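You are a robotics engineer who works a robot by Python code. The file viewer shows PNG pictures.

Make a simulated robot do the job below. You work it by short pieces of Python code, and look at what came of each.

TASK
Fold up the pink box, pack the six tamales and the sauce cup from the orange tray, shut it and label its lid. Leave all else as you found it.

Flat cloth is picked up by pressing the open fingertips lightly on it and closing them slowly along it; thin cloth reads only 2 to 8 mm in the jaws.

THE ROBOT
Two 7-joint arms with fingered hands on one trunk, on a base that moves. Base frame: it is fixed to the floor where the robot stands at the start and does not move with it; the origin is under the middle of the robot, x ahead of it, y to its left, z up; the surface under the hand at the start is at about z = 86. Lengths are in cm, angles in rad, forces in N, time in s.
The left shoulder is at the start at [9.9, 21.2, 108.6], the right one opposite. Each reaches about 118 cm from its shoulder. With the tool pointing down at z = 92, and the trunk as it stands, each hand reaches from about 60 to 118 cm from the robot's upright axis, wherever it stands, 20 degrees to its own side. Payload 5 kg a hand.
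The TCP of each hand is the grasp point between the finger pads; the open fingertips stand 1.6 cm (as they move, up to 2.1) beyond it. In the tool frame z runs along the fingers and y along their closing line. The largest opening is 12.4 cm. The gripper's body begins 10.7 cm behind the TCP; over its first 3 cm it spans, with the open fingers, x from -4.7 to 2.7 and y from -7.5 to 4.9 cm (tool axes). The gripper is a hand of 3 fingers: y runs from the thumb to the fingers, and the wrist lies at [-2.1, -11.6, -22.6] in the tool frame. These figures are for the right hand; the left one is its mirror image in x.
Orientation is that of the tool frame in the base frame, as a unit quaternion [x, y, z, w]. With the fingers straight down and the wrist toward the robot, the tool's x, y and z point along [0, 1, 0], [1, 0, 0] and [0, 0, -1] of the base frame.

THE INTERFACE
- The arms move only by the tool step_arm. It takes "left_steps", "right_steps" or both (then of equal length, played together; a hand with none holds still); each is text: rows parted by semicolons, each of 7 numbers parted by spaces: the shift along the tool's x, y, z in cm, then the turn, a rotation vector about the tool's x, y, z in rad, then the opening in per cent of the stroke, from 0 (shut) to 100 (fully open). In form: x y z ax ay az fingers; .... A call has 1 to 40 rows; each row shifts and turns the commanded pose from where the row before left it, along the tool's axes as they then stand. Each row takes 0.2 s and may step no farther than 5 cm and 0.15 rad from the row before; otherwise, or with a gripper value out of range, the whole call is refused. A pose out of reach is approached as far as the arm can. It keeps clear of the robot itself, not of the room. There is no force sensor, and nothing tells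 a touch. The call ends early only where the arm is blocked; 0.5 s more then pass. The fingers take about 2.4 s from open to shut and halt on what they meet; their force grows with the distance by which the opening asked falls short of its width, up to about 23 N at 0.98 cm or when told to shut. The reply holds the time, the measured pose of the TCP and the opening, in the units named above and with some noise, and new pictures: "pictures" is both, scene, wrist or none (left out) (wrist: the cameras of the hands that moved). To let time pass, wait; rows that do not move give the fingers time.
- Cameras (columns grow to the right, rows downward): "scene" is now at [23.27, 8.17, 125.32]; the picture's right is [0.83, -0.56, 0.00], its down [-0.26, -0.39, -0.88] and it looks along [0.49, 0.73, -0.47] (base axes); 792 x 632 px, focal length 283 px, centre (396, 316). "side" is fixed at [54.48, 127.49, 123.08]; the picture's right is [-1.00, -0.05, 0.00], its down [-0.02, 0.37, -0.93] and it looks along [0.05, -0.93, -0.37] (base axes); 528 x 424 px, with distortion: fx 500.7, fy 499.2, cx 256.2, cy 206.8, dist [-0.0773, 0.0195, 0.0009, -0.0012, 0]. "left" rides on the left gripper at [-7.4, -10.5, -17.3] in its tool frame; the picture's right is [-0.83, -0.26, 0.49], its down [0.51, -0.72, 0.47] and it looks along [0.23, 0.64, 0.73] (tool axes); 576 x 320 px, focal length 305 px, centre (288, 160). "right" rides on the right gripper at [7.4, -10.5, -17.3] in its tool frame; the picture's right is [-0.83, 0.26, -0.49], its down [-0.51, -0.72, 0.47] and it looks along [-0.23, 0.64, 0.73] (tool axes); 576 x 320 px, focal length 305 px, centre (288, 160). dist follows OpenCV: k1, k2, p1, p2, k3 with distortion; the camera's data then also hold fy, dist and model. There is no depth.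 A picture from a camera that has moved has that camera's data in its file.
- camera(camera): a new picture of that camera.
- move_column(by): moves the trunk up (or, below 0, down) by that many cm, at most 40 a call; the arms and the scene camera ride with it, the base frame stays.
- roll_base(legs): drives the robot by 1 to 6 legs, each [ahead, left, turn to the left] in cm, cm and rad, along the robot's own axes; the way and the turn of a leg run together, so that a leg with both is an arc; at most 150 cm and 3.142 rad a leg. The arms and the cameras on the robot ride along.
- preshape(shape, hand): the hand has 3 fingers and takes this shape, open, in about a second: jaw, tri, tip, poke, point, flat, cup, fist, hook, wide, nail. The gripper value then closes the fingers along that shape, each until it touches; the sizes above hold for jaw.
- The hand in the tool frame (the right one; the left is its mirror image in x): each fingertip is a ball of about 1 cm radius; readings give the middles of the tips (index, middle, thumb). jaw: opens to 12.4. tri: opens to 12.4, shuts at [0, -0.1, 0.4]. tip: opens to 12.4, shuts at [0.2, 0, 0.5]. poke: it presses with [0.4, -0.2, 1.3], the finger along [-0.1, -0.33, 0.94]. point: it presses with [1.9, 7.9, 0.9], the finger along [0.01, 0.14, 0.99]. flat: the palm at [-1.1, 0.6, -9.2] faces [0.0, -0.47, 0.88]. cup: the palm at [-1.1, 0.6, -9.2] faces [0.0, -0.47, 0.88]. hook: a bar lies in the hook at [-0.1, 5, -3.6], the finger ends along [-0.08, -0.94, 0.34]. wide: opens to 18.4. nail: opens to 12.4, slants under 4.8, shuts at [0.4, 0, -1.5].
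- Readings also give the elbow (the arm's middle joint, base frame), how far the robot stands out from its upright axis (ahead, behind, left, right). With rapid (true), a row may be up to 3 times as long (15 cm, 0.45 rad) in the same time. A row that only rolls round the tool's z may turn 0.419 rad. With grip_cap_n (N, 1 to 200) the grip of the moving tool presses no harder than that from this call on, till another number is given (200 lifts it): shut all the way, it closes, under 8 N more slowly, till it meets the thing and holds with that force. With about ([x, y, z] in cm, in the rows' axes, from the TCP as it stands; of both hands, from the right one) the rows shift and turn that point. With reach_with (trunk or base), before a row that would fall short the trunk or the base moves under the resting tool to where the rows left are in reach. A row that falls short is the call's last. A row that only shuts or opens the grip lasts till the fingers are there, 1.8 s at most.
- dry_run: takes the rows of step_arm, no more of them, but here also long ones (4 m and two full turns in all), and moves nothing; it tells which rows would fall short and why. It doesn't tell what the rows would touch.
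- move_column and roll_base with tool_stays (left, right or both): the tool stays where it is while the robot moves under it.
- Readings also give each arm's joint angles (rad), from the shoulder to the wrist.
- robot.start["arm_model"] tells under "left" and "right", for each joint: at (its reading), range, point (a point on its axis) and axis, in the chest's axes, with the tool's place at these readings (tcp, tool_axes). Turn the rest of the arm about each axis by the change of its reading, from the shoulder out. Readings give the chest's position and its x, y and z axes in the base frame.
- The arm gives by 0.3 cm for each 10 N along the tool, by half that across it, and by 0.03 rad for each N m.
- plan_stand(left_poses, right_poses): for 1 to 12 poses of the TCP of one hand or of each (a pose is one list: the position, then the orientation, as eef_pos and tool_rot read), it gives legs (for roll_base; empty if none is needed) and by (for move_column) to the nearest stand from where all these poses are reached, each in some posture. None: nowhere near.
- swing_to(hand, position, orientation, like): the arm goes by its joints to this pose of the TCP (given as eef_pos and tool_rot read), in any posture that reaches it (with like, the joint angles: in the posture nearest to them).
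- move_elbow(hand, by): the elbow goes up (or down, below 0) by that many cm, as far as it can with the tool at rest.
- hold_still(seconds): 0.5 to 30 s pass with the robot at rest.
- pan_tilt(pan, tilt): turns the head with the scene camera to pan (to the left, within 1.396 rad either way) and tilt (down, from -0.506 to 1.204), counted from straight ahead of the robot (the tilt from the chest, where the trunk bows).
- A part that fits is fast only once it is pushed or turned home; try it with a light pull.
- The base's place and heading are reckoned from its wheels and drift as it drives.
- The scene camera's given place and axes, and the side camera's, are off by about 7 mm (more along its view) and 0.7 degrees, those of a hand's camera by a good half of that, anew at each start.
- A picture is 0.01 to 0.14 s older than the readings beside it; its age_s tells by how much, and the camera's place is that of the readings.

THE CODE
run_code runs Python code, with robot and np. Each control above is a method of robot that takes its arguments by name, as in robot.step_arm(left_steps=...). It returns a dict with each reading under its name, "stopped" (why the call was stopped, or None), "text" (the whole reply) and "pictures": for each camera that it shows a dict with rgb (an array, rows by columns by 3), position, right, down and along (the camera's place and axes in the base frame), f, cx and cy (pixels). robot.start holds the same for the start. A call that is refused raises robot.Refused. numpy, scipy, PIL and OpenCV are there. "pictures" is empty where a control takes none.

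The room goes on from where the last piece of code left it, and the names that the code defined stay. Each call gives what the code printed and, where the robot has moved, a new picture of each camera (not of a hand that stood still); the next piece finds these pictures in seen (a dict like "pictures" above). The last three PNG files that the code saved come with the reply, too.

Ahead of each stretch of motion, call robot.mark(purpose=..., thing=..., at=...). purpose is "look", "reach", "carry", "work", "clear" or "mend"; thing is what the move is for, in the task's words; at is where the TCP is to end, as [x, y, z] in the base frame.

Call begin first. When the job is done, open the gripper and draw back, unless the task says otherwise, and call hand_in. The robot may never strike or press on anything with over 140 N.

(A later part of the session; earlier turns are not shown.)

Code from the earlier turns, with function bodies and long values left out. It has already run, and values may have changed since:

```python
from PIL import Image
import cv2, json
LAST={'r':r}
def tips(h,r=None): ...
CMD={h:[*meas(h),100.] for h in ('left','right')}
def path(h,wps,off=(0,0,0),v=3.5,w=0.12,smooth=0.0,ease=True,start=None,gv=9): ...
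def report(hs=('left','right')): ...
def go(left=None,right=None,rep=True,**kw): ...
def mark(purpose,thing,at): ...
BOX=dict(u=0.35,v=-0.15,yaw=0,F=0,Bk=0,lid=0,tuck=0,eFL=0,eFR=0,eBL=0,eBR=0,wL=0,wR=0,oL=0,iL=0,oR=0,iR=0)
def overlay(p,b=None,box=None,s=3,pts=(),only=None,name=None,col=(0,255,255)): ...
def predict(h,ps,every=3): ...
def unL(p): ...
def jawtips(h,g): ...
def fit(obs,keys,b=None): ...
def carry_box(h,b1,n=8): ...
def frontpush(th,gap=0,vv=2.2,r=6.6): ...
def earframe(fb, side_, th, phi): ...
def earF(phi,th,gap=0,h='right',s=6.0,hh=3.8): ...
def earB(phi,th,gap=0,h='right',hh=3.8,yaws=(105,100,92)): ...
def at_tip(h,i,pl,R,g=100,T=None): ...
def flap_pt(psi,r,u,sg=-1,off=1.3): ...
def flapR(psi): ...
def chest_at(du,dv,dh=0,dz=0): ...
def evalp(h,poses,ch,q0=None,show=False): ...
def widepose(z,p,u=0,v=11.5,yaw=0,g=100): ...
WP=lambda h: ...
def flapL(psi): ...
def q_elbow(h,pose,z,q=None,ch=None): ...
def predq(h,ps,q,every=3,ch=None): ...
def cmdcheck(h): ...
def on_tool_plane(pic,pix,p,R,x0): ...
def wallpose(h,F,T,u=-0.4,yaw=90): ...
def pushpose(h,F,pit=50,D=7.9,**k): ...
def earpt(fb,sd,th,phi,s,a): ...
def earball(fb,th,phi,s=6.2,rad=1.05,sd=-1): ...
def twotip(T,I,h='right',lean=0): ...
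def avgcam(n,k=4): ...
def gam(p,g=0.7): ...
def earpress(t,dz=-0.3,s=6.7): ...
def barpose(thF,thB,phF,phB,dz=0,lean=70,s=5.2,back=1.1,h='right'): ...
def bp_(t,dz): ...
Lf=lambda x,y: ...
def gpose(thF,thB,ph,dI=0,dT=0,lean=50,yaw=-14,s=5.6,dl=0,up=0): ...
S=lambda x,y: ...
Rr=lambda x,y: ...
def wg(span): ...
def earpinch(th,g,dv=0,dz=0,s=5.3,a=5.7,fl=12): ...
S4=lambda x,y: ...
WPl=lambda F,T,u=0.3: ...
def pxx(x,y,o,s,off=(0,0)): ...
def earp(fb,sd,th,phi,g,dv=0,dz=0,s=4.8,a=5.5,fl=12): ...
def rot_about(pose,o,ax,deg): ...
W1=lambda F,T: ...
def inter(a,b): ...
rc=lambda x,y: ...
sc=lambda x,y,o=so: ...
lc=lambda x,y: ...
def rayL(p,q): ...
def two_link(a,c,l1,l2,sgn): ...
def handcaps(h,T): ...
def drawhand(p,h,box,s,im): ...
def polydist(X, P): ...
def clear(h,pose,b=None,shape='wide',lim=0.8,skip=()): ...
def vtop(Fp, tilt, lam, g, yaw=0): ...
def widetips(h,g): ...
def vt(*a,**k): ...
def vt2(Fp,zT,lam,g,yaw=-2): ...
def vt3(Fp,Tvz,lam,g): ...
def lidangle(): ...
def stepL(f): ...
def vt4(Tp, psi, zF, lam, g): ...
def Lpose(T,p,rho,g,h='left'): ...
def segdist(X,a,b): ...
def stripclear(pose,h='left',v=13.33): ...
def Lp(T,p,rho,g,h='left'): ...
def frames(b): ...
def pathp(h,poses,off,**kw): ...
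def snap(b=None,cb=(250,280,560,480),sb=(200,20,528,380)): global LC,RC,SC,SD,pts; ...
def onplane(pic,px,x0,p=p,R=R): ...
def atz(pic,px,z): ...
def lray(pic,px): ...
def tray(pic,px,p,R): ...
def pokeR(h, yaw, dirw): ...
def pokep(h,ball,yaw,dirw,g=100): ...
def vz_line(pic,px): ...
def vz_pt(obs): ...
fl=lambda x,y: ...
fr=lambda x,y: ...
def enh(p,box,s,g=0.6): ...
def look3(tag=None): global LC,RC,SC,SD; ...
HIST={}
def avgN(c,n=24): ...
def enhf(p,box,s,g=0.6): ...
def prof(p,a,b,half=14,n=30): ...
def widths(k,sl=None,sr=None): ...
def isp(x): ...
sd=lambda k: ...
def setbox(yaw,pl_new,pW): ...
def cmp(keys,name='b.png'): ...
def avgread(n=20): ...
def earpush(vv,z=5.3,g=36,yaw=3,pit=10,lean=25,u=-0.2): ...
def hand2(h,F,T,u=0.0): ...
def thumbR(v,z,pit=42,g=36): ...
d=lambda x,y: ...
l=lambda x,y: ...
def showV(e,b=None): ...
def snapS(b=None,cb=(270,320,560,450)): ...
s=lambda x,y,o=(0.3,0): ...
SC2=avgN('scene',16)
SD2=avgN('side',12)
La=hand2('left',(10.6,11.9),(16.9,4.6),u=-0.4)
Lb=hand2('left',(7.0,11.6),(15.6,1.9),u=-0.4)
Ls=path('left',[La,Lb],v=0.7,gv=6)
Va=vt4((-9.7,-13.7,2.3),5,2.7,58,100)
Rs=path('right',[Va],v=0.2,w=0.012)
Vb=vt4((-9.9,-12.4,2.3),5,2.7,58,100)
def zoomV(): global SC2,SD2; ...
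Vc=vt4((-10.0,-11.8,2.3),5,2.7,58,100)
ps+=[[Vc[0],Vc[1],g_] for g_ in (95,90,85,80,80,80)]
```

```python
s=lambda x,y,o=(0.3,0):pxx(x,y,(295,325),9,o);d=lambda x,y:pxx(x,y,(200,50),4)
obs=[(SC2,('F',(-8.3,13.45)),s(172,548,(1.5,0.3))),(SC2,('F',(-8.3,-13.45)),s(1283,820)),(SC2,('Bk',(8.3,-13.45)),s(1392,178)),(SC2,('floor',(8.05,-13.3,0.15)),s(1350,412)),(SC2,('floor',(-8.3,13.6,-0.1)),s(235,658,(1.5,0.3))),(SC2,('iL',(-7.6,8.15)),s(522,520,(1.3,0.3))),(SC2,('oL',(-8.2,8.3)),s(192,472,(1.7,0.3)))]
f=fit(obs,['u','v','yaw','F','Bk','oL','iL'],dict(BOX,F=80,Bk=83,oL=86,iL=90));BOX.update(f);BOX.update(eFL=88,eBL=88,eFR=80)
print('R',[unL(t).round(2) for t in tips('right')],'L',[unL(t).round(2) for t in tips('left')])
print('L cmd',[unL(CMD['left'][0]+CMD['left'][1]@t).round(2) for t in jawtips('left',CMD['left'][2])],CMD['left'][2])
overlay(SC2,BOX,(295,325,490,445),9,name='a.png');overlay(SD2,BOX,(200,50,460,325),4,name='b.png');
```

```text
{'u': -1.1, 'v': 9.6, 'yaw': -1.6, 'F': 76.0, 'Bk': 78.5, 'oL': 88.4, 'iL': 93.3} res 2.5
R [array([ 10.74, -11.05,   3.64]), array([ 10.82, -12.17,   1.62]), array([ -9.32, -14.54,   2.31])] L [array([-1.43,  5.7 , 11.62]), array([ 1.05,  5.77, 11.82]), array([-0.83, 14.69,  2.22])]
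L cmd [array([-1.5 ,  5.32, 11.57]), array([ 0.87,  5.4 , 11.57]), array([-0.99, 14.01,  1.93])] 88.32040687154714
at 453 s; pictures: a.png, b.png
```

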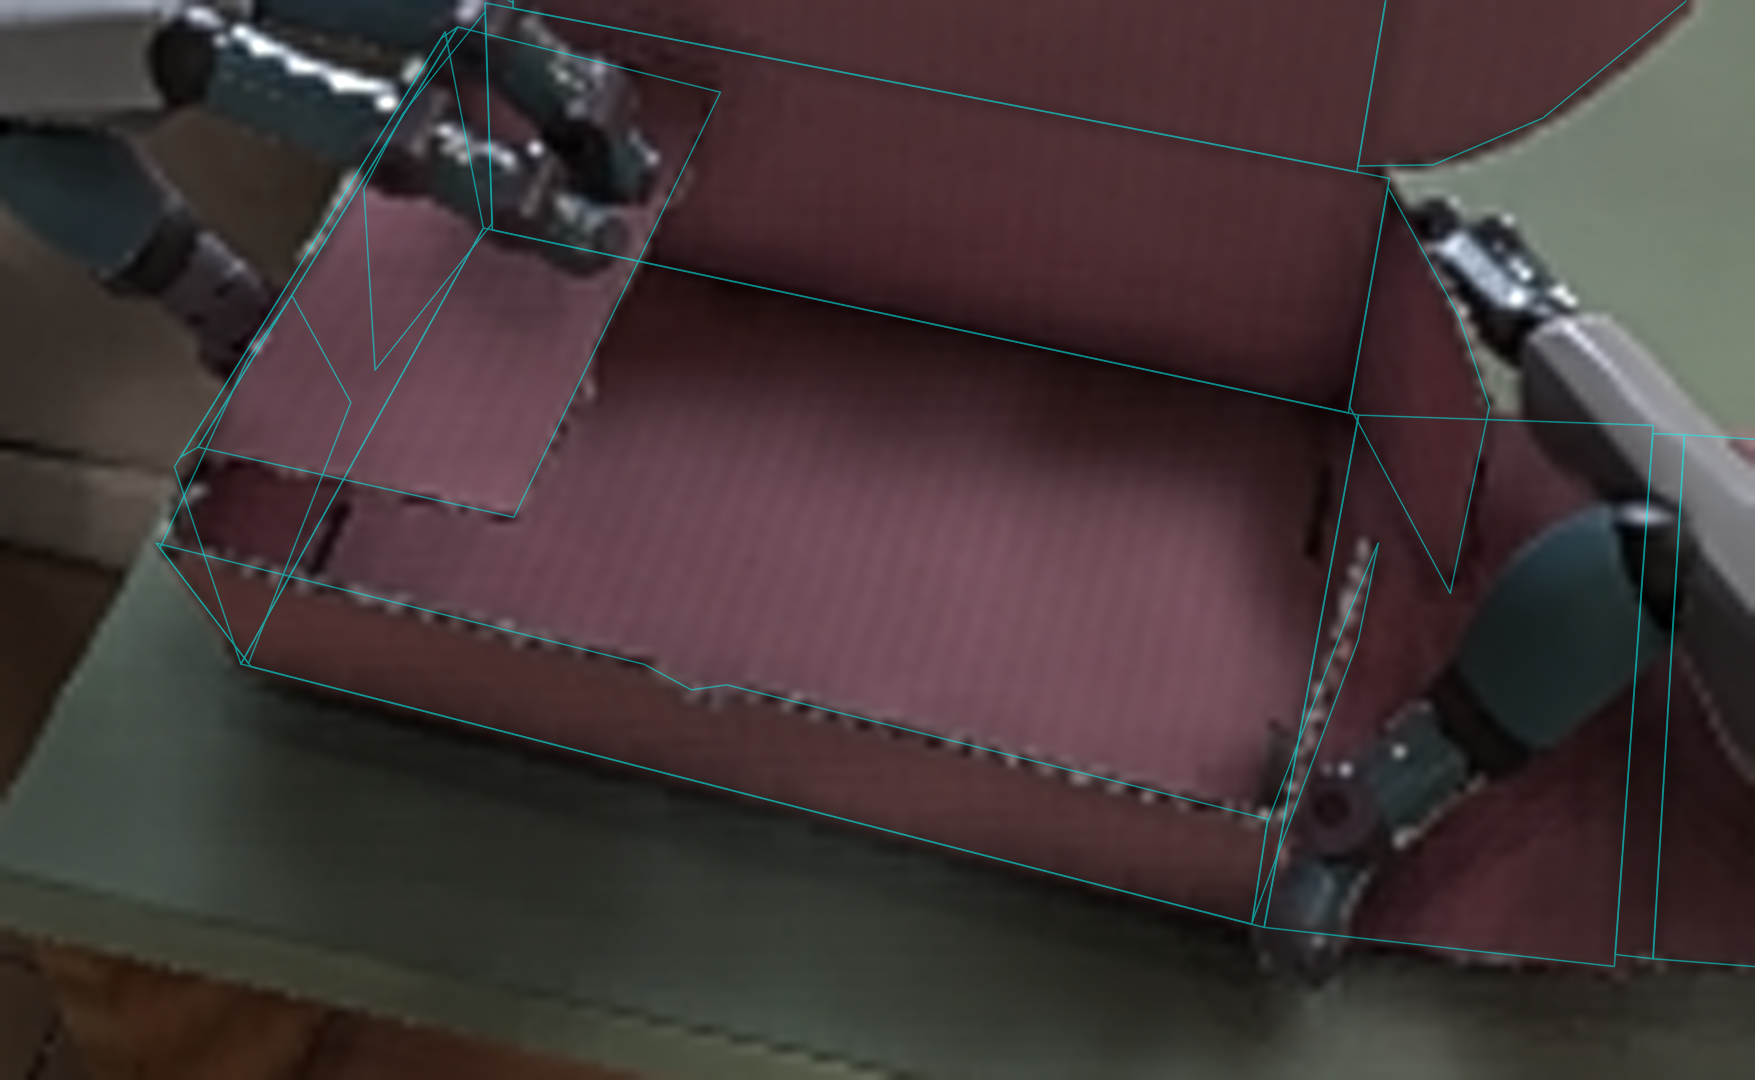

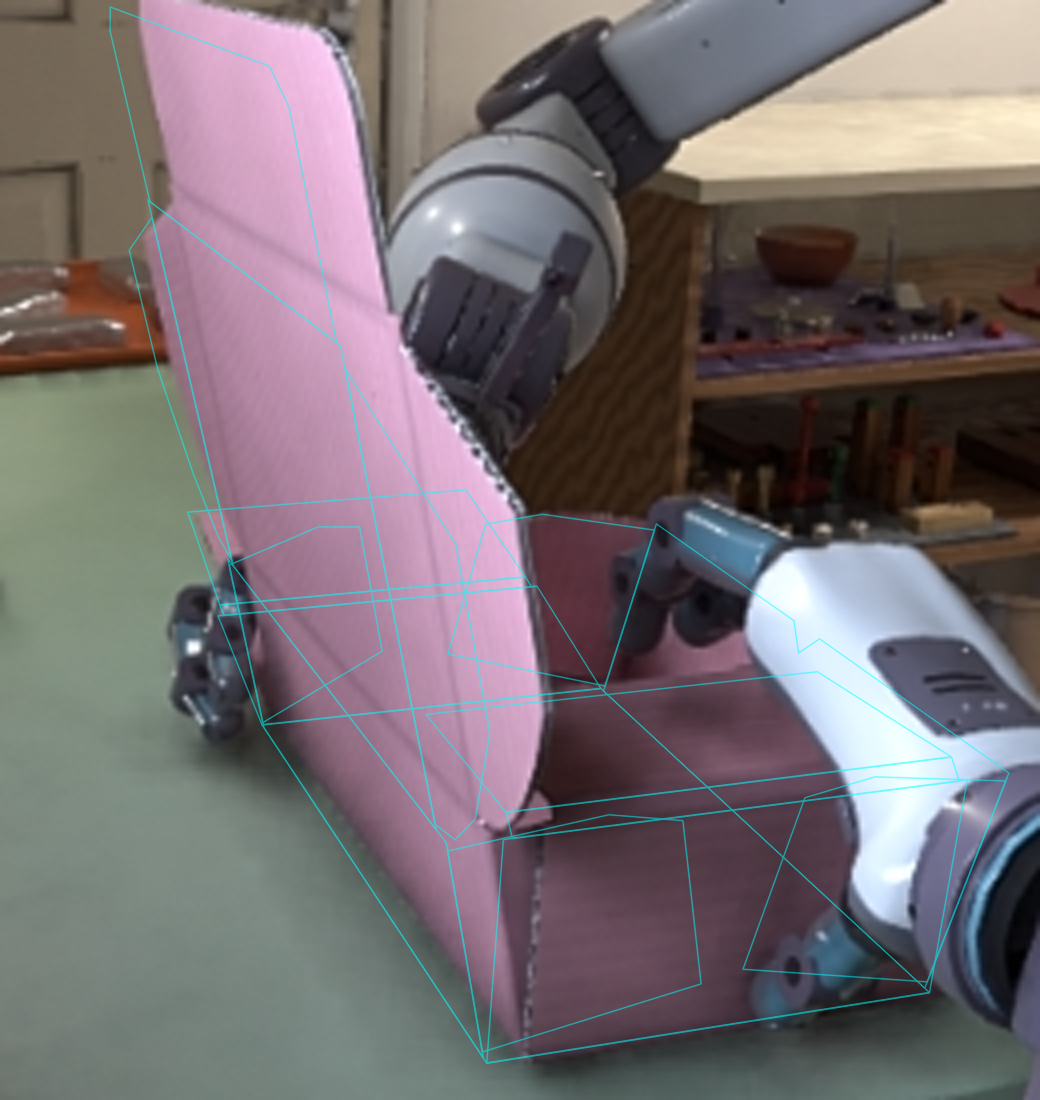

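```python
BOX.update(u=-1.4,v=9.5,yaw=-0.5)
Tw=tips('right')[2]
e=rot_about([CMD['right'][0]+np.array([0,0.45,0]),CMD['right'][1],80],Tw+np.array([0.8,1.0,0]),(0,0,1),4.5)
go(right=path('right',[e],v=0.3,w=0.02));report(('left',));zoomV()
```

```text
right tcp [-0.54 -0.78  1.84] err [ 0.39 -0.78  0.06] rot err [ 0.55  0.1  -0.05] w 18.34 elbow [-31. -60.  20.] q [ 1.23  0.84 -1.37  1.95  0.67 -0.27  1.53]
   tips [[9.47, -0.39, 3.66], [9.59, -1.25, 1.83], [-10.44, -4.39, 2.39]]
left tcp [-1.66 20.29  7.3 ] err [-0.    0.65  0.21] rot err [ 1.19  0.05 -0.07] w 10.94 elbow [-43.  44.   6.] q [ 0.66  0.62 -0.02  1.57  2.09 -1.57 -1.32]
   tips [[-2.48, 15.54, 11.61], [0.0, 15.53, 11.8], [-1.82, 24.69, 2.12]]
R [array([10.95, -9.8 ,  3.66]), array([ 11.08, -10.65,   1.83]), array([ -8.92, -13.97,   2.39])] [[0.55, 9.98, -1.92], [-1.46, 9.89, -1.7], [-0.18, -10.35, -2.06]]
L [array([-1.13,  6.03, 11.61]), array([ 1.35,  6.05, 11.8 ]), array([-0.56, 15.18,  2.12])] [[-0.86, 6.39, 0.56], [1.62, 6.54, 0.45], [-0.13, -6.79, 0.29]]
at 455 s; pictures: scene, right, side, a.png, b.png, c.png
```

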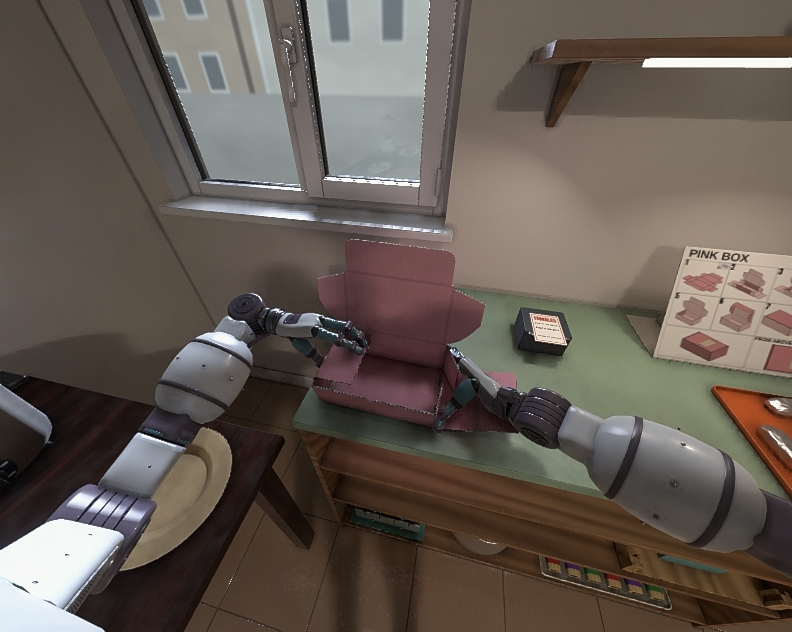

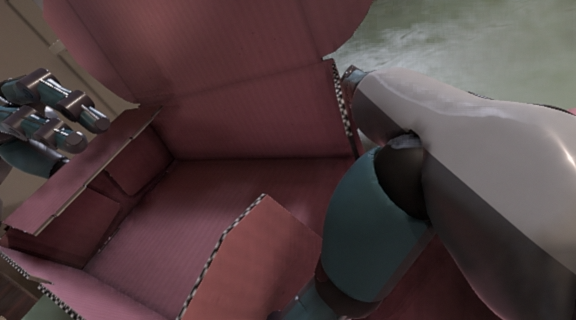

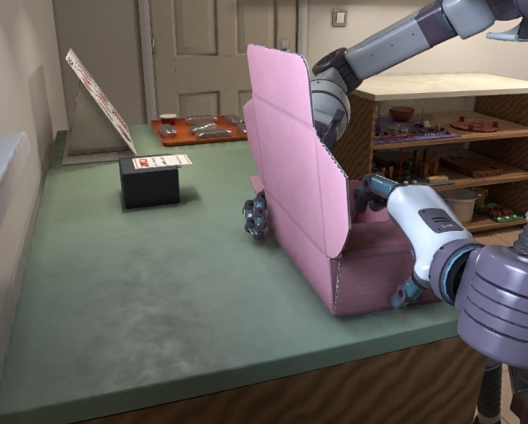

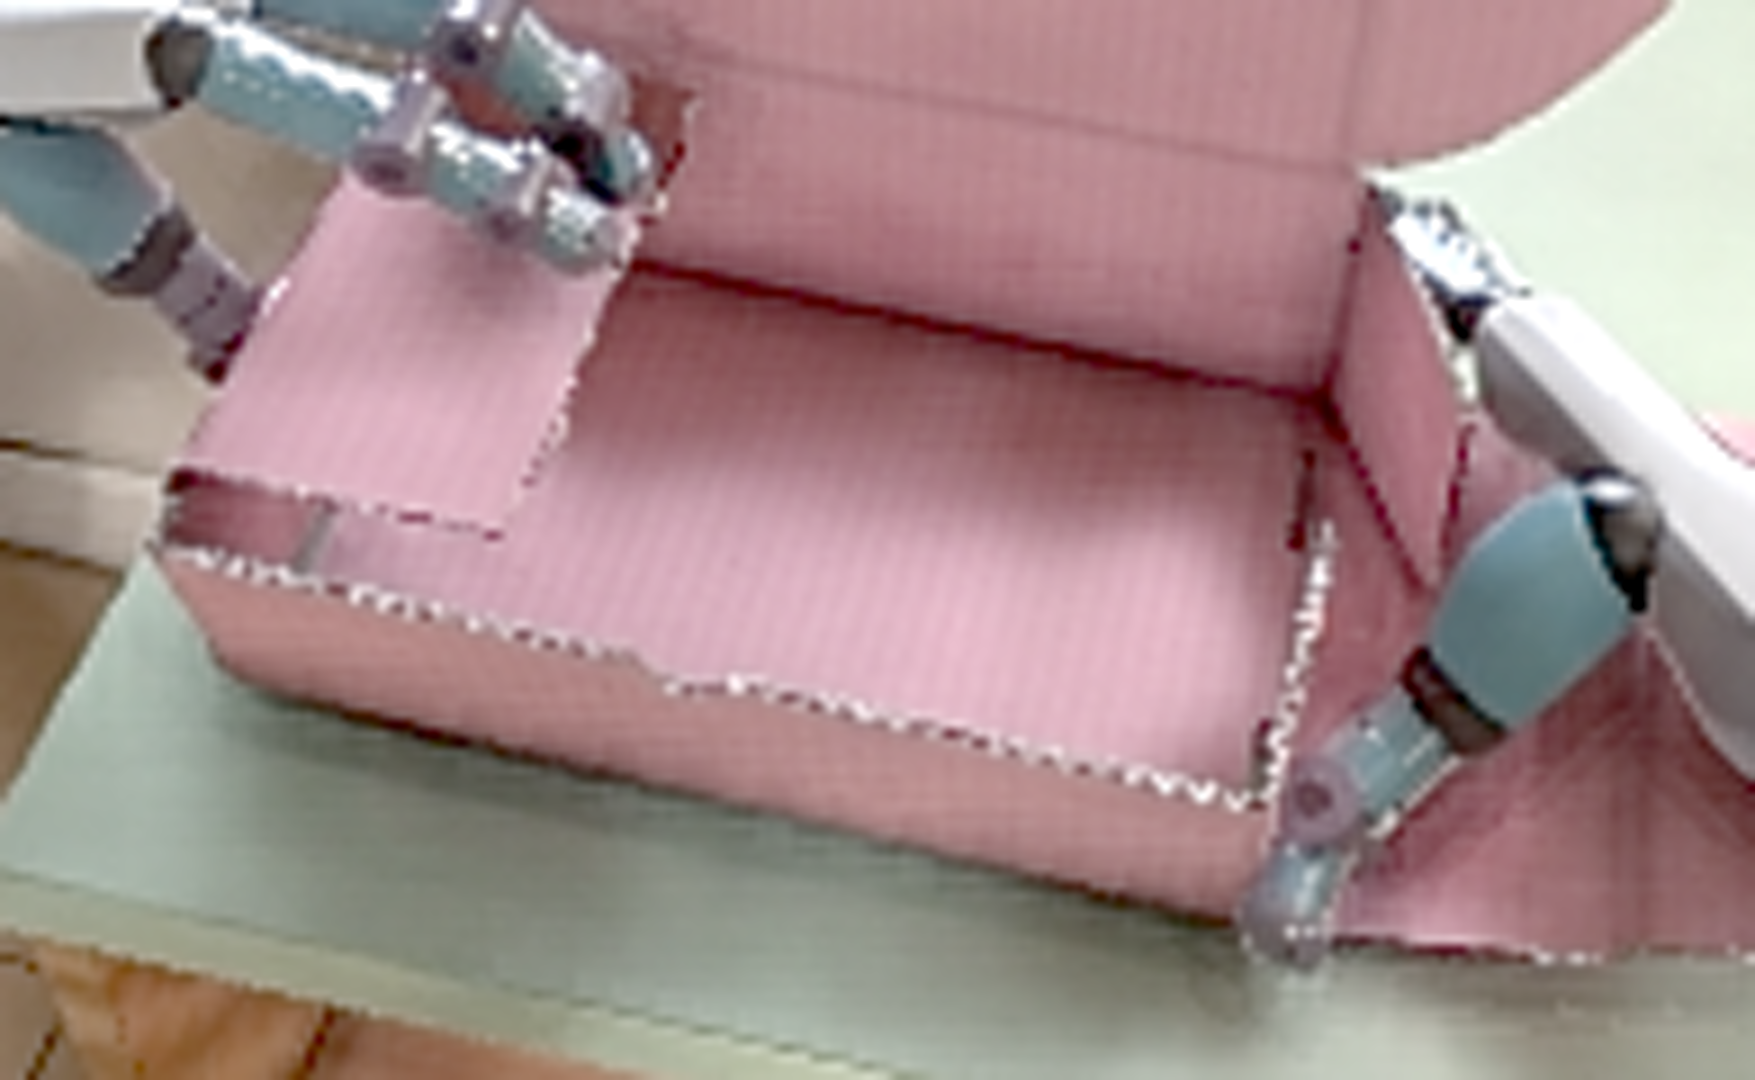

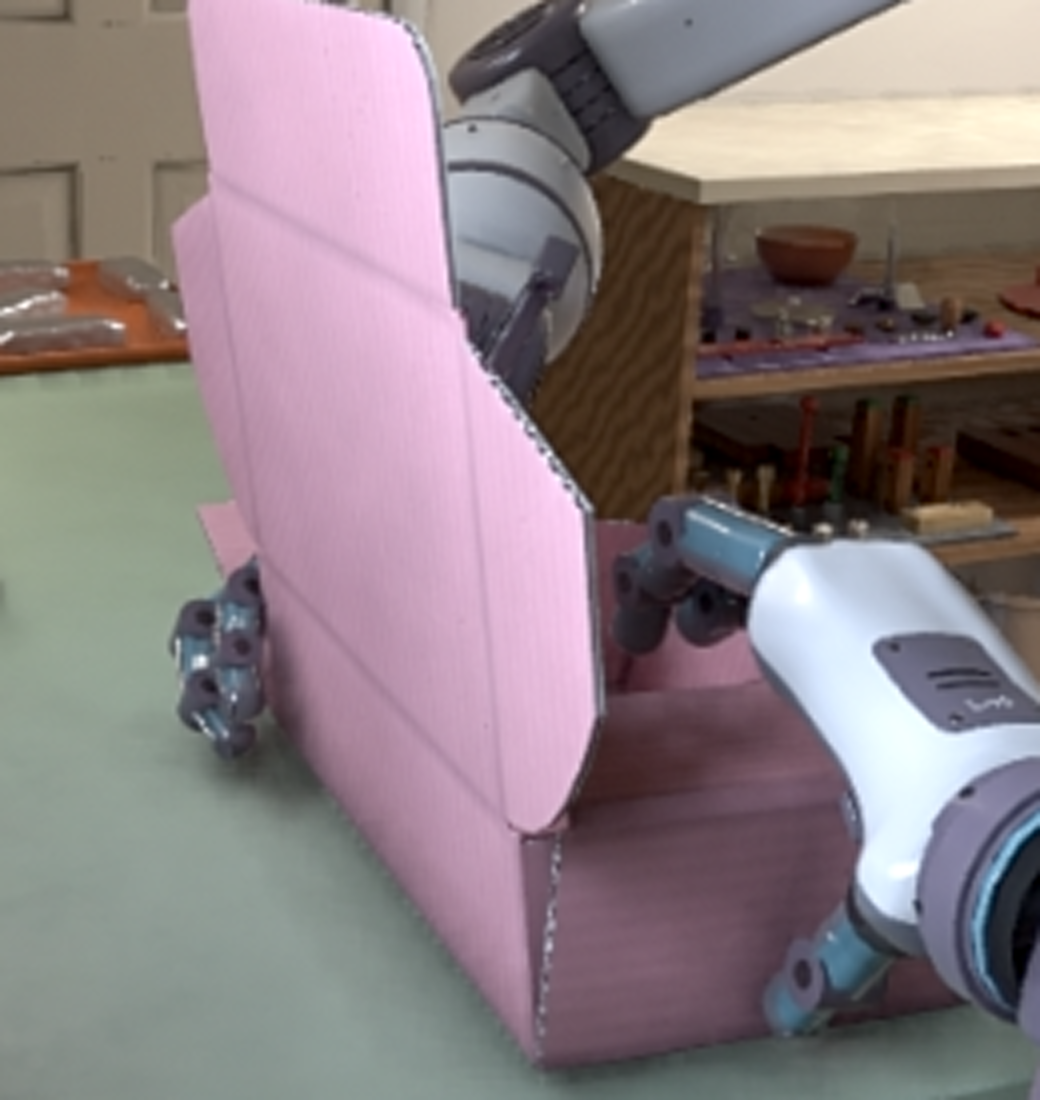

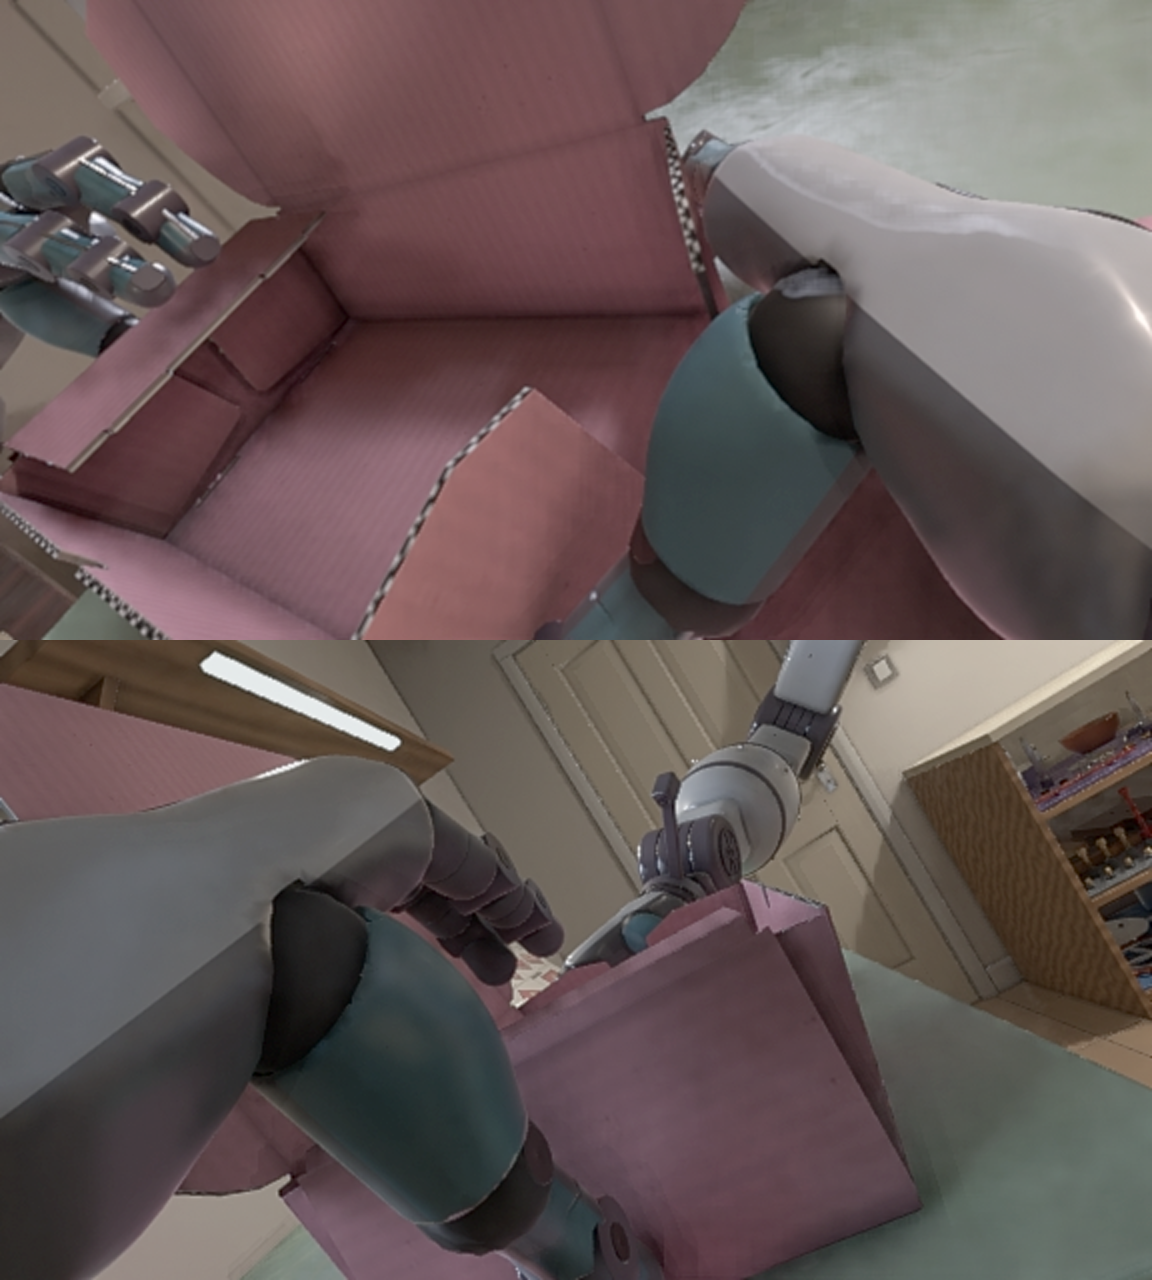

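```python
import inspect
zoomV()
```

```text
R [array([10.95, -9.8 ,  3.66]), array([ 11.08, -10.65,   1.83]), array([ -8.92, -13.97,   2.39])] [[0.55, 9.98, -1.92], [-1.46, 9.89, -1.7], [-0.18, -10.35, -2.06]]
L [array([-1.13,  6.03, 11.61]), array([ 1.35,  6.05, 11.8 ]), array([-0.56, 15.18,  2.12])] [[-0.86, 6.39, 0.56], [1.62, 6.54, 0.45], [-0.13, -6.79, 0.29]]
at 455 s; pictures: a.png, b.png, c.png
```

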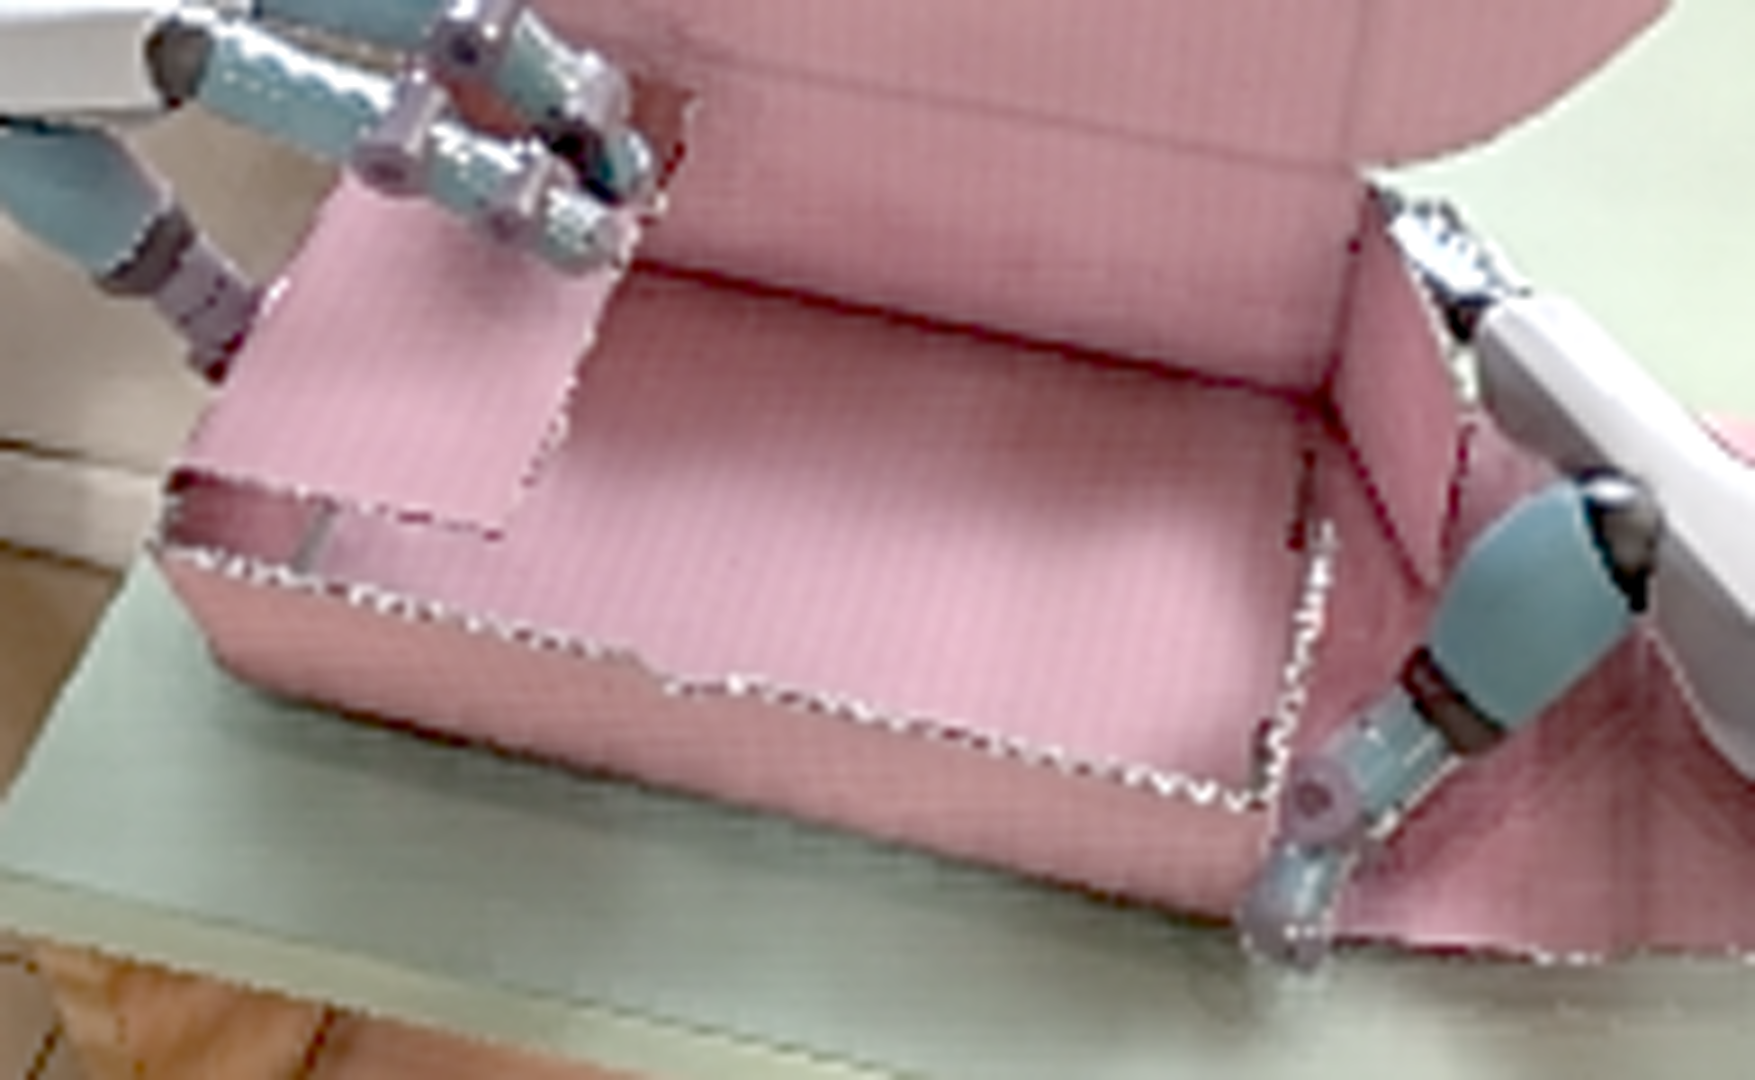

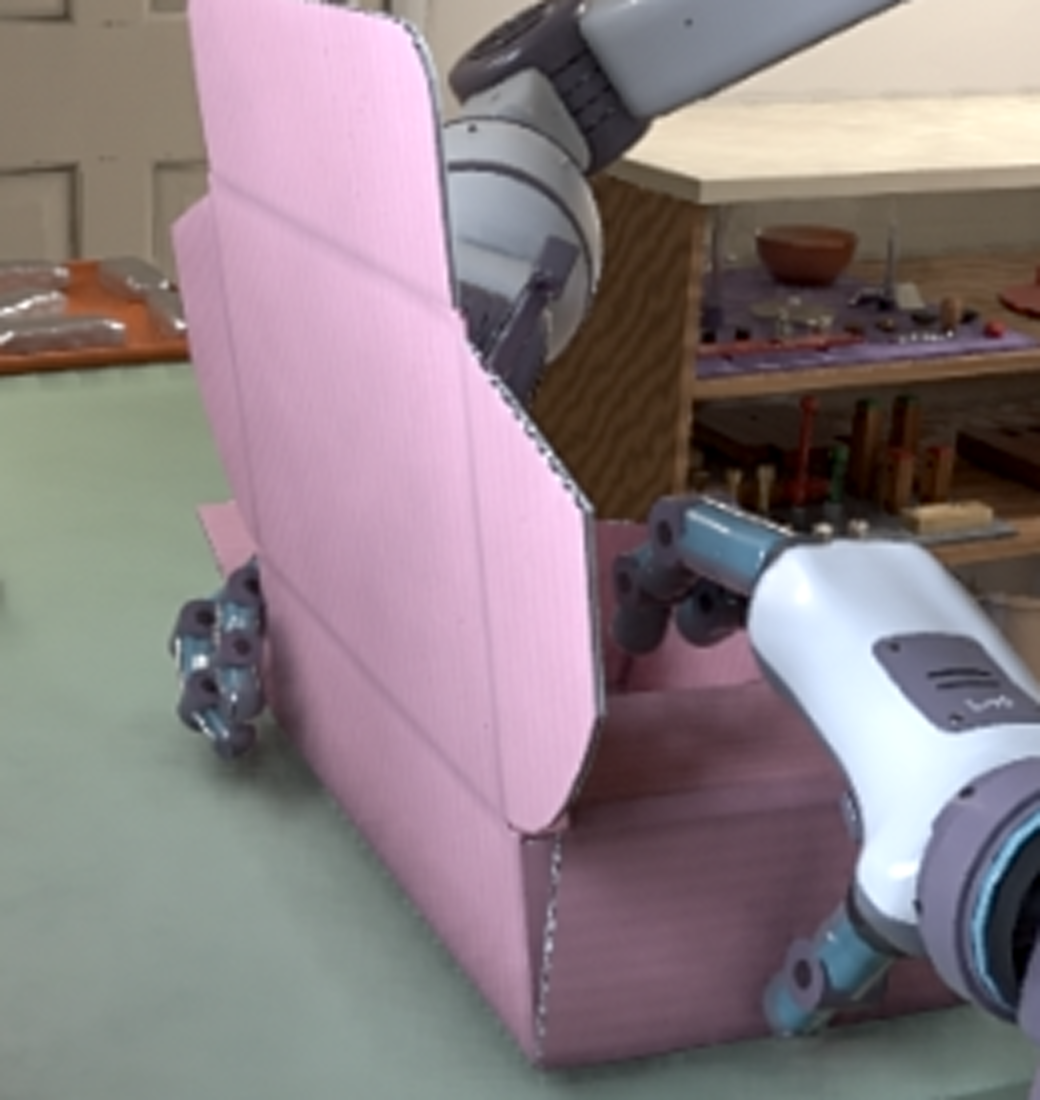

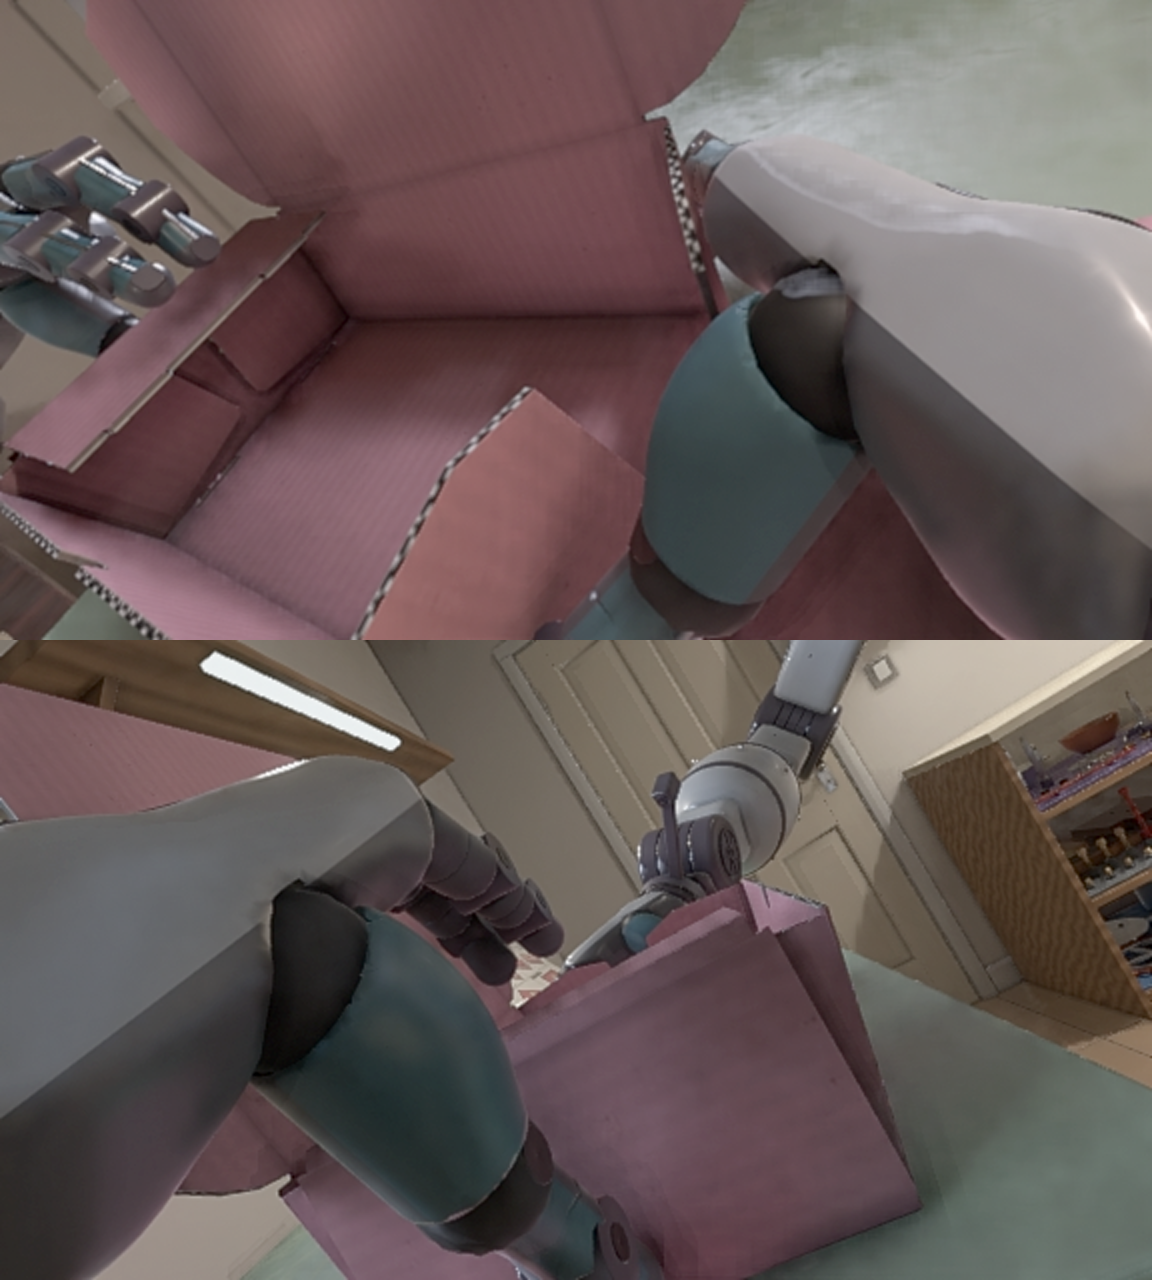

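```python
for k,(sc,sd,rc,lc,r) in HIST.items():
    print(k,'t',r.get('time'),'Lw',r['left_gripper_width'],'Ltips',tips('left',r).round(2).tolist(),'Rball',tips('right',r)[0].round(2))
print(list(LAST['r'].keys()))
ims=[cv2.resize(gam(HIST[k][2],0.7)['rgb'],None,fx=1.5,fy=1.5,interpolation=cv2.INTER_CUBIC) for k in HIST]
n=len(ims);print(n)
ims+= [np.zeros_like(ims[0])]*(n%2)
Image.fromarray(np.vstack([np.hstack(ims[i:i+2]) for i in range(0,len(ims),2)])).save('a.png')
```

```text
p0 t 399.4 Lw 1.73 Ltips [[-6.91, 23.05, 2.05], [-4.69, 22.91, 1.87], [-5.91, 26.65, 1.94]] Rball [-11.72  25.13  10.27]
p1 t 401.2 Lw 1.79 Ltips [[-7.18, 22.88, 1.92], [-4.9, 22.92, 1.96], [-6.22, 26.72, 1.93]] Rball [-11.67  25.01   9.66]
p2 t 402.9 Lw 1.13 Ltips [[-7.08, 23.91, 2.0], [-4.8, 23.69, 1.98], [-6.18, 26.34, 2.05]] Rball [-12.07  24.68   9.72]
p3 t 404.2 Lw 1.02 Ltips [[-7.08, 23.89, 1.89], [-4.7, 23.71, 1.86], [-6.17, 26.31, 2.01]] Rball [-12.21  24.59   9.72]
p4 t 405.7 Lw 0.98 Ltips [[-7.2, 23.91, 1.84], [-4.74, 23.81, 1.86], [-6.16, 26.43, 1.95]] Rball [-12.24  24.64   9.59]
p5 t 409.2 Lw 2.13 Ltips [[-7.01, 22.8, 2.09], [-4.51, 22.61, 2.1], [-5.9, 26.42, 2.07]] Rball [-12.46  23.94   9.66]
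p6 t 411.1 Lw 2.07 Ltips [[-6.97, 22.9, 2.0], [-4.52, 22.62, 1.96], [-5.87, 26.45, 1.88]] Rball [-12.2   24.16  11.03]
p7 t 415.4 Lw 1.26 Ltips [[-6.73, 23.95, 1.94], [-4.34, 23.92, 2.06], [-5.86, 26.46, 2.07]] Rball [-12.01  24.39   9.78]
p8 t 417.1 Lw 0.98 Ltips [[-6.98, 23.72, 1.96], [-4.58, 23.79, 1.92], [-6.13, 26.58, 1.99]] Rball [-11.96  24.38   9.76]
p9 t 419.0 Lw 1.15 Ltips [[-6.74, 23.87, 1.88], [-4.32, 23.95, 1.78], [-5.86, 26.9, 1.96]] Rball [-12.04  24.06  10.41]
['stopped', 'text', 'time', 'left_eef_pos', 'left_tool_rot', 'left_gripper_width', 'left_shape', 'left_fingertips', 'left_joint angles', 'left_elbow', 'right_eef_pos', 'right_tool_rot', 'right_gripper_width', 'right_shape', 'right_fingertips', 'right_joint angles', 'right_elbow', "right joints allow a turn about the tool's z of", 'trunk travel left (down, up)', 'robot x, y, heading', 'stands out', 'chest position', 'chest axes', 'head pan, tilt', 'pictures']
10
at 455 s; pictures: none, as the robot has not moved
```

```python
import os
print(os.getcwd(),os.path.getsize('a.png'))
ims=[cv2.resize(gam(HIST[k][2],0.7)['rgb'],None,fx=1.5,fy=1.5,interpolation=cv2.INTER_CUBIC) for k in ['p1','p3','p5','p7','p8','p9']]
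Image.fromarray(np.vstack([np.hstack(ims[i:i+2]) for i in range(0,len(ims),2)])).save('b.png')
```

```text
/workdir/runs/start0 3875171
at 455 s; pictures: b.png
```

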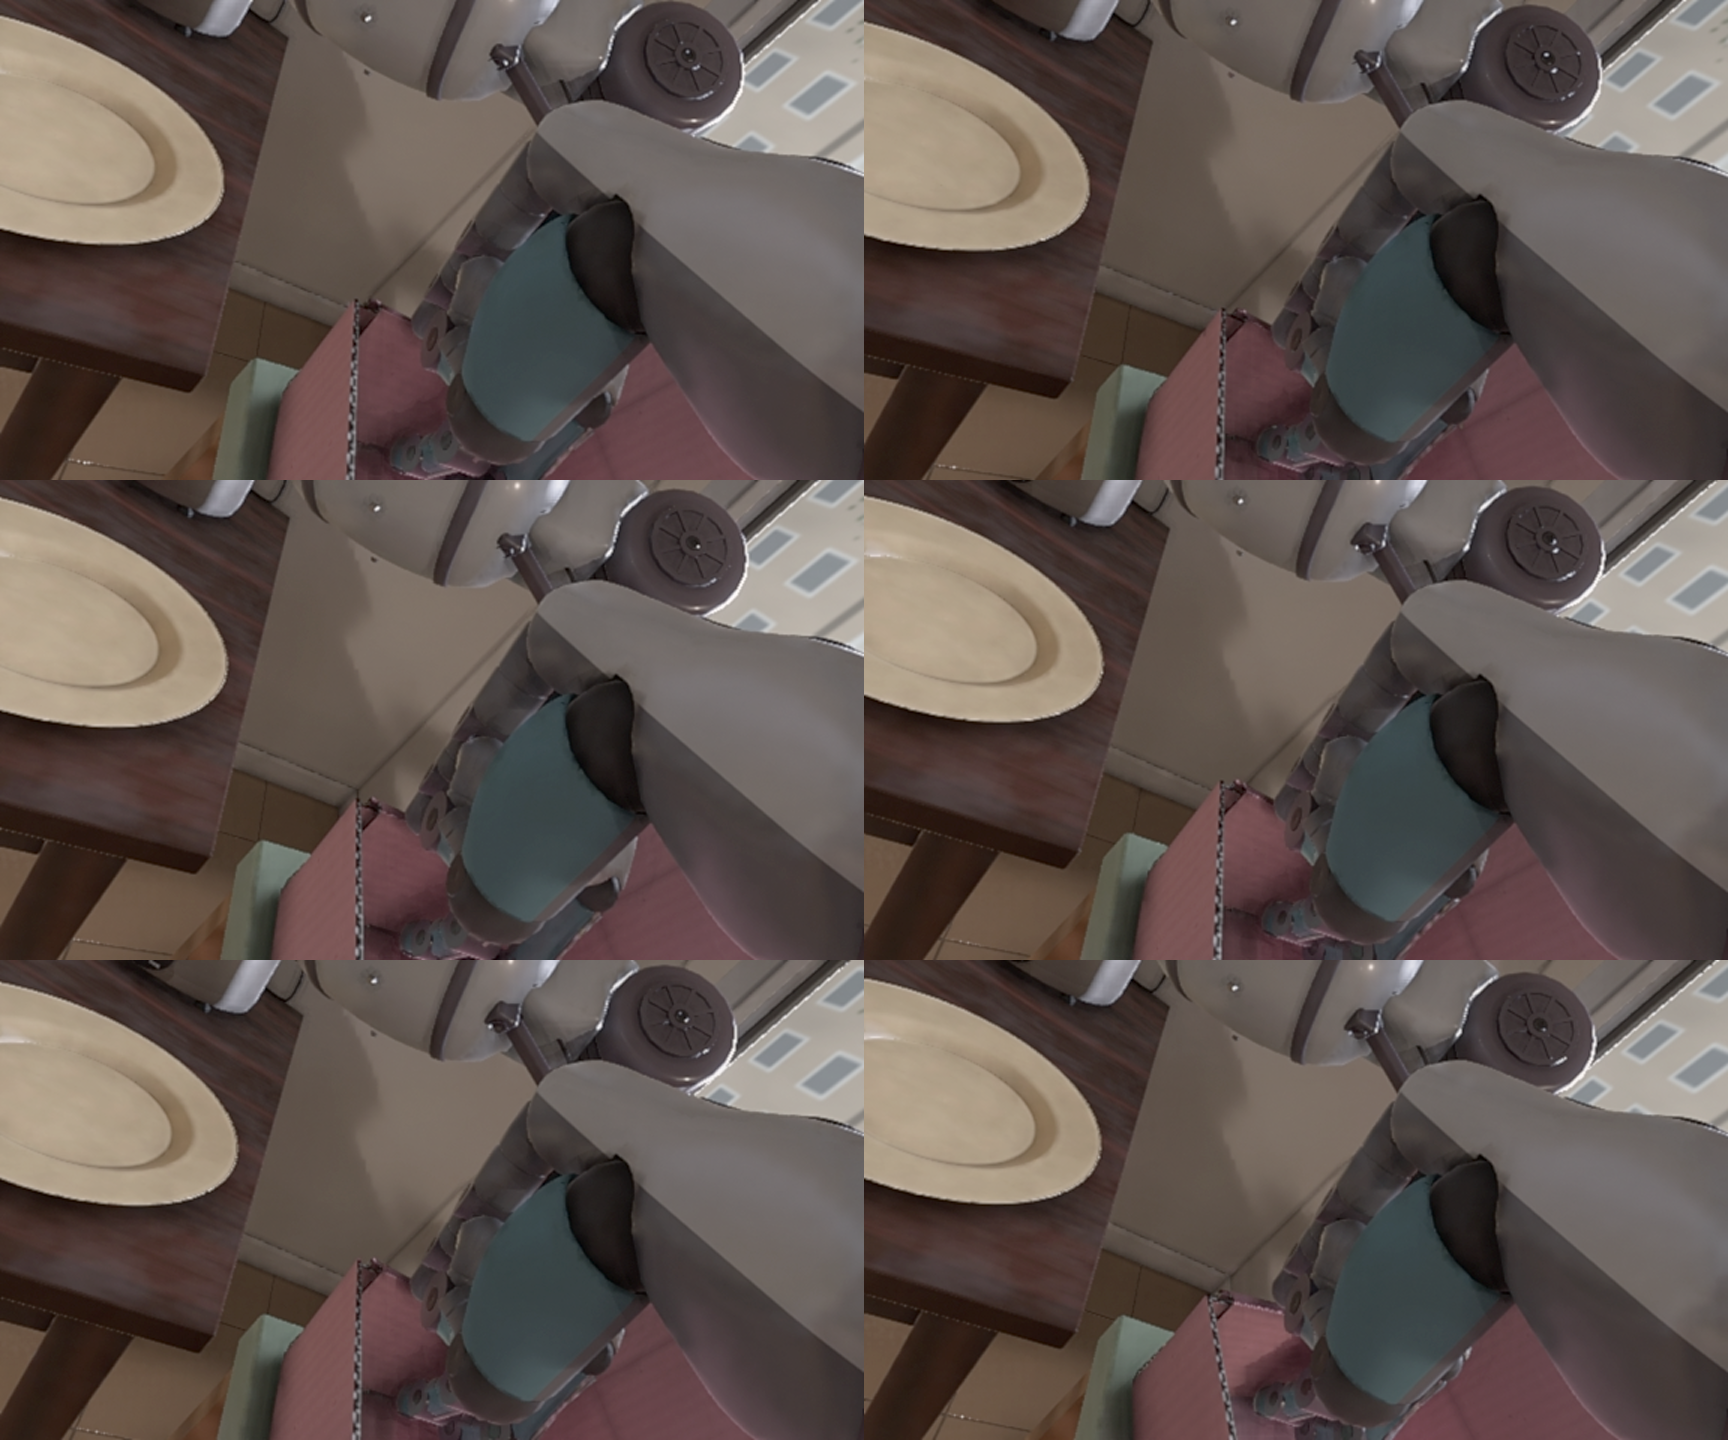

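```python
ks=['p0','p1','p2','p3','p4','p5','p6','p7','p8','p9']
top=[enh(HIST[k][2],(228,192,284,236),6) for k in ks];bot=[enh(HIST[k][2],(228,268,284,320),6) for k in ks]
col=[np.vstack([a,b]) for a,b in zip(top,bot)]
Image.fromarray(np.vstack([np.hstack(col[:5]),np.hstack(col[5:])])).save('a.png')
col=[enh(HIST[k][3],(280,55,370,175),4) for k in ks]
Image.fromarray(np.vstack([np.hstack(col[:5]),np.hstack(col[5:])])).save('b.png')
```

```text
at 455 s; pictures: a.png, b.png
```

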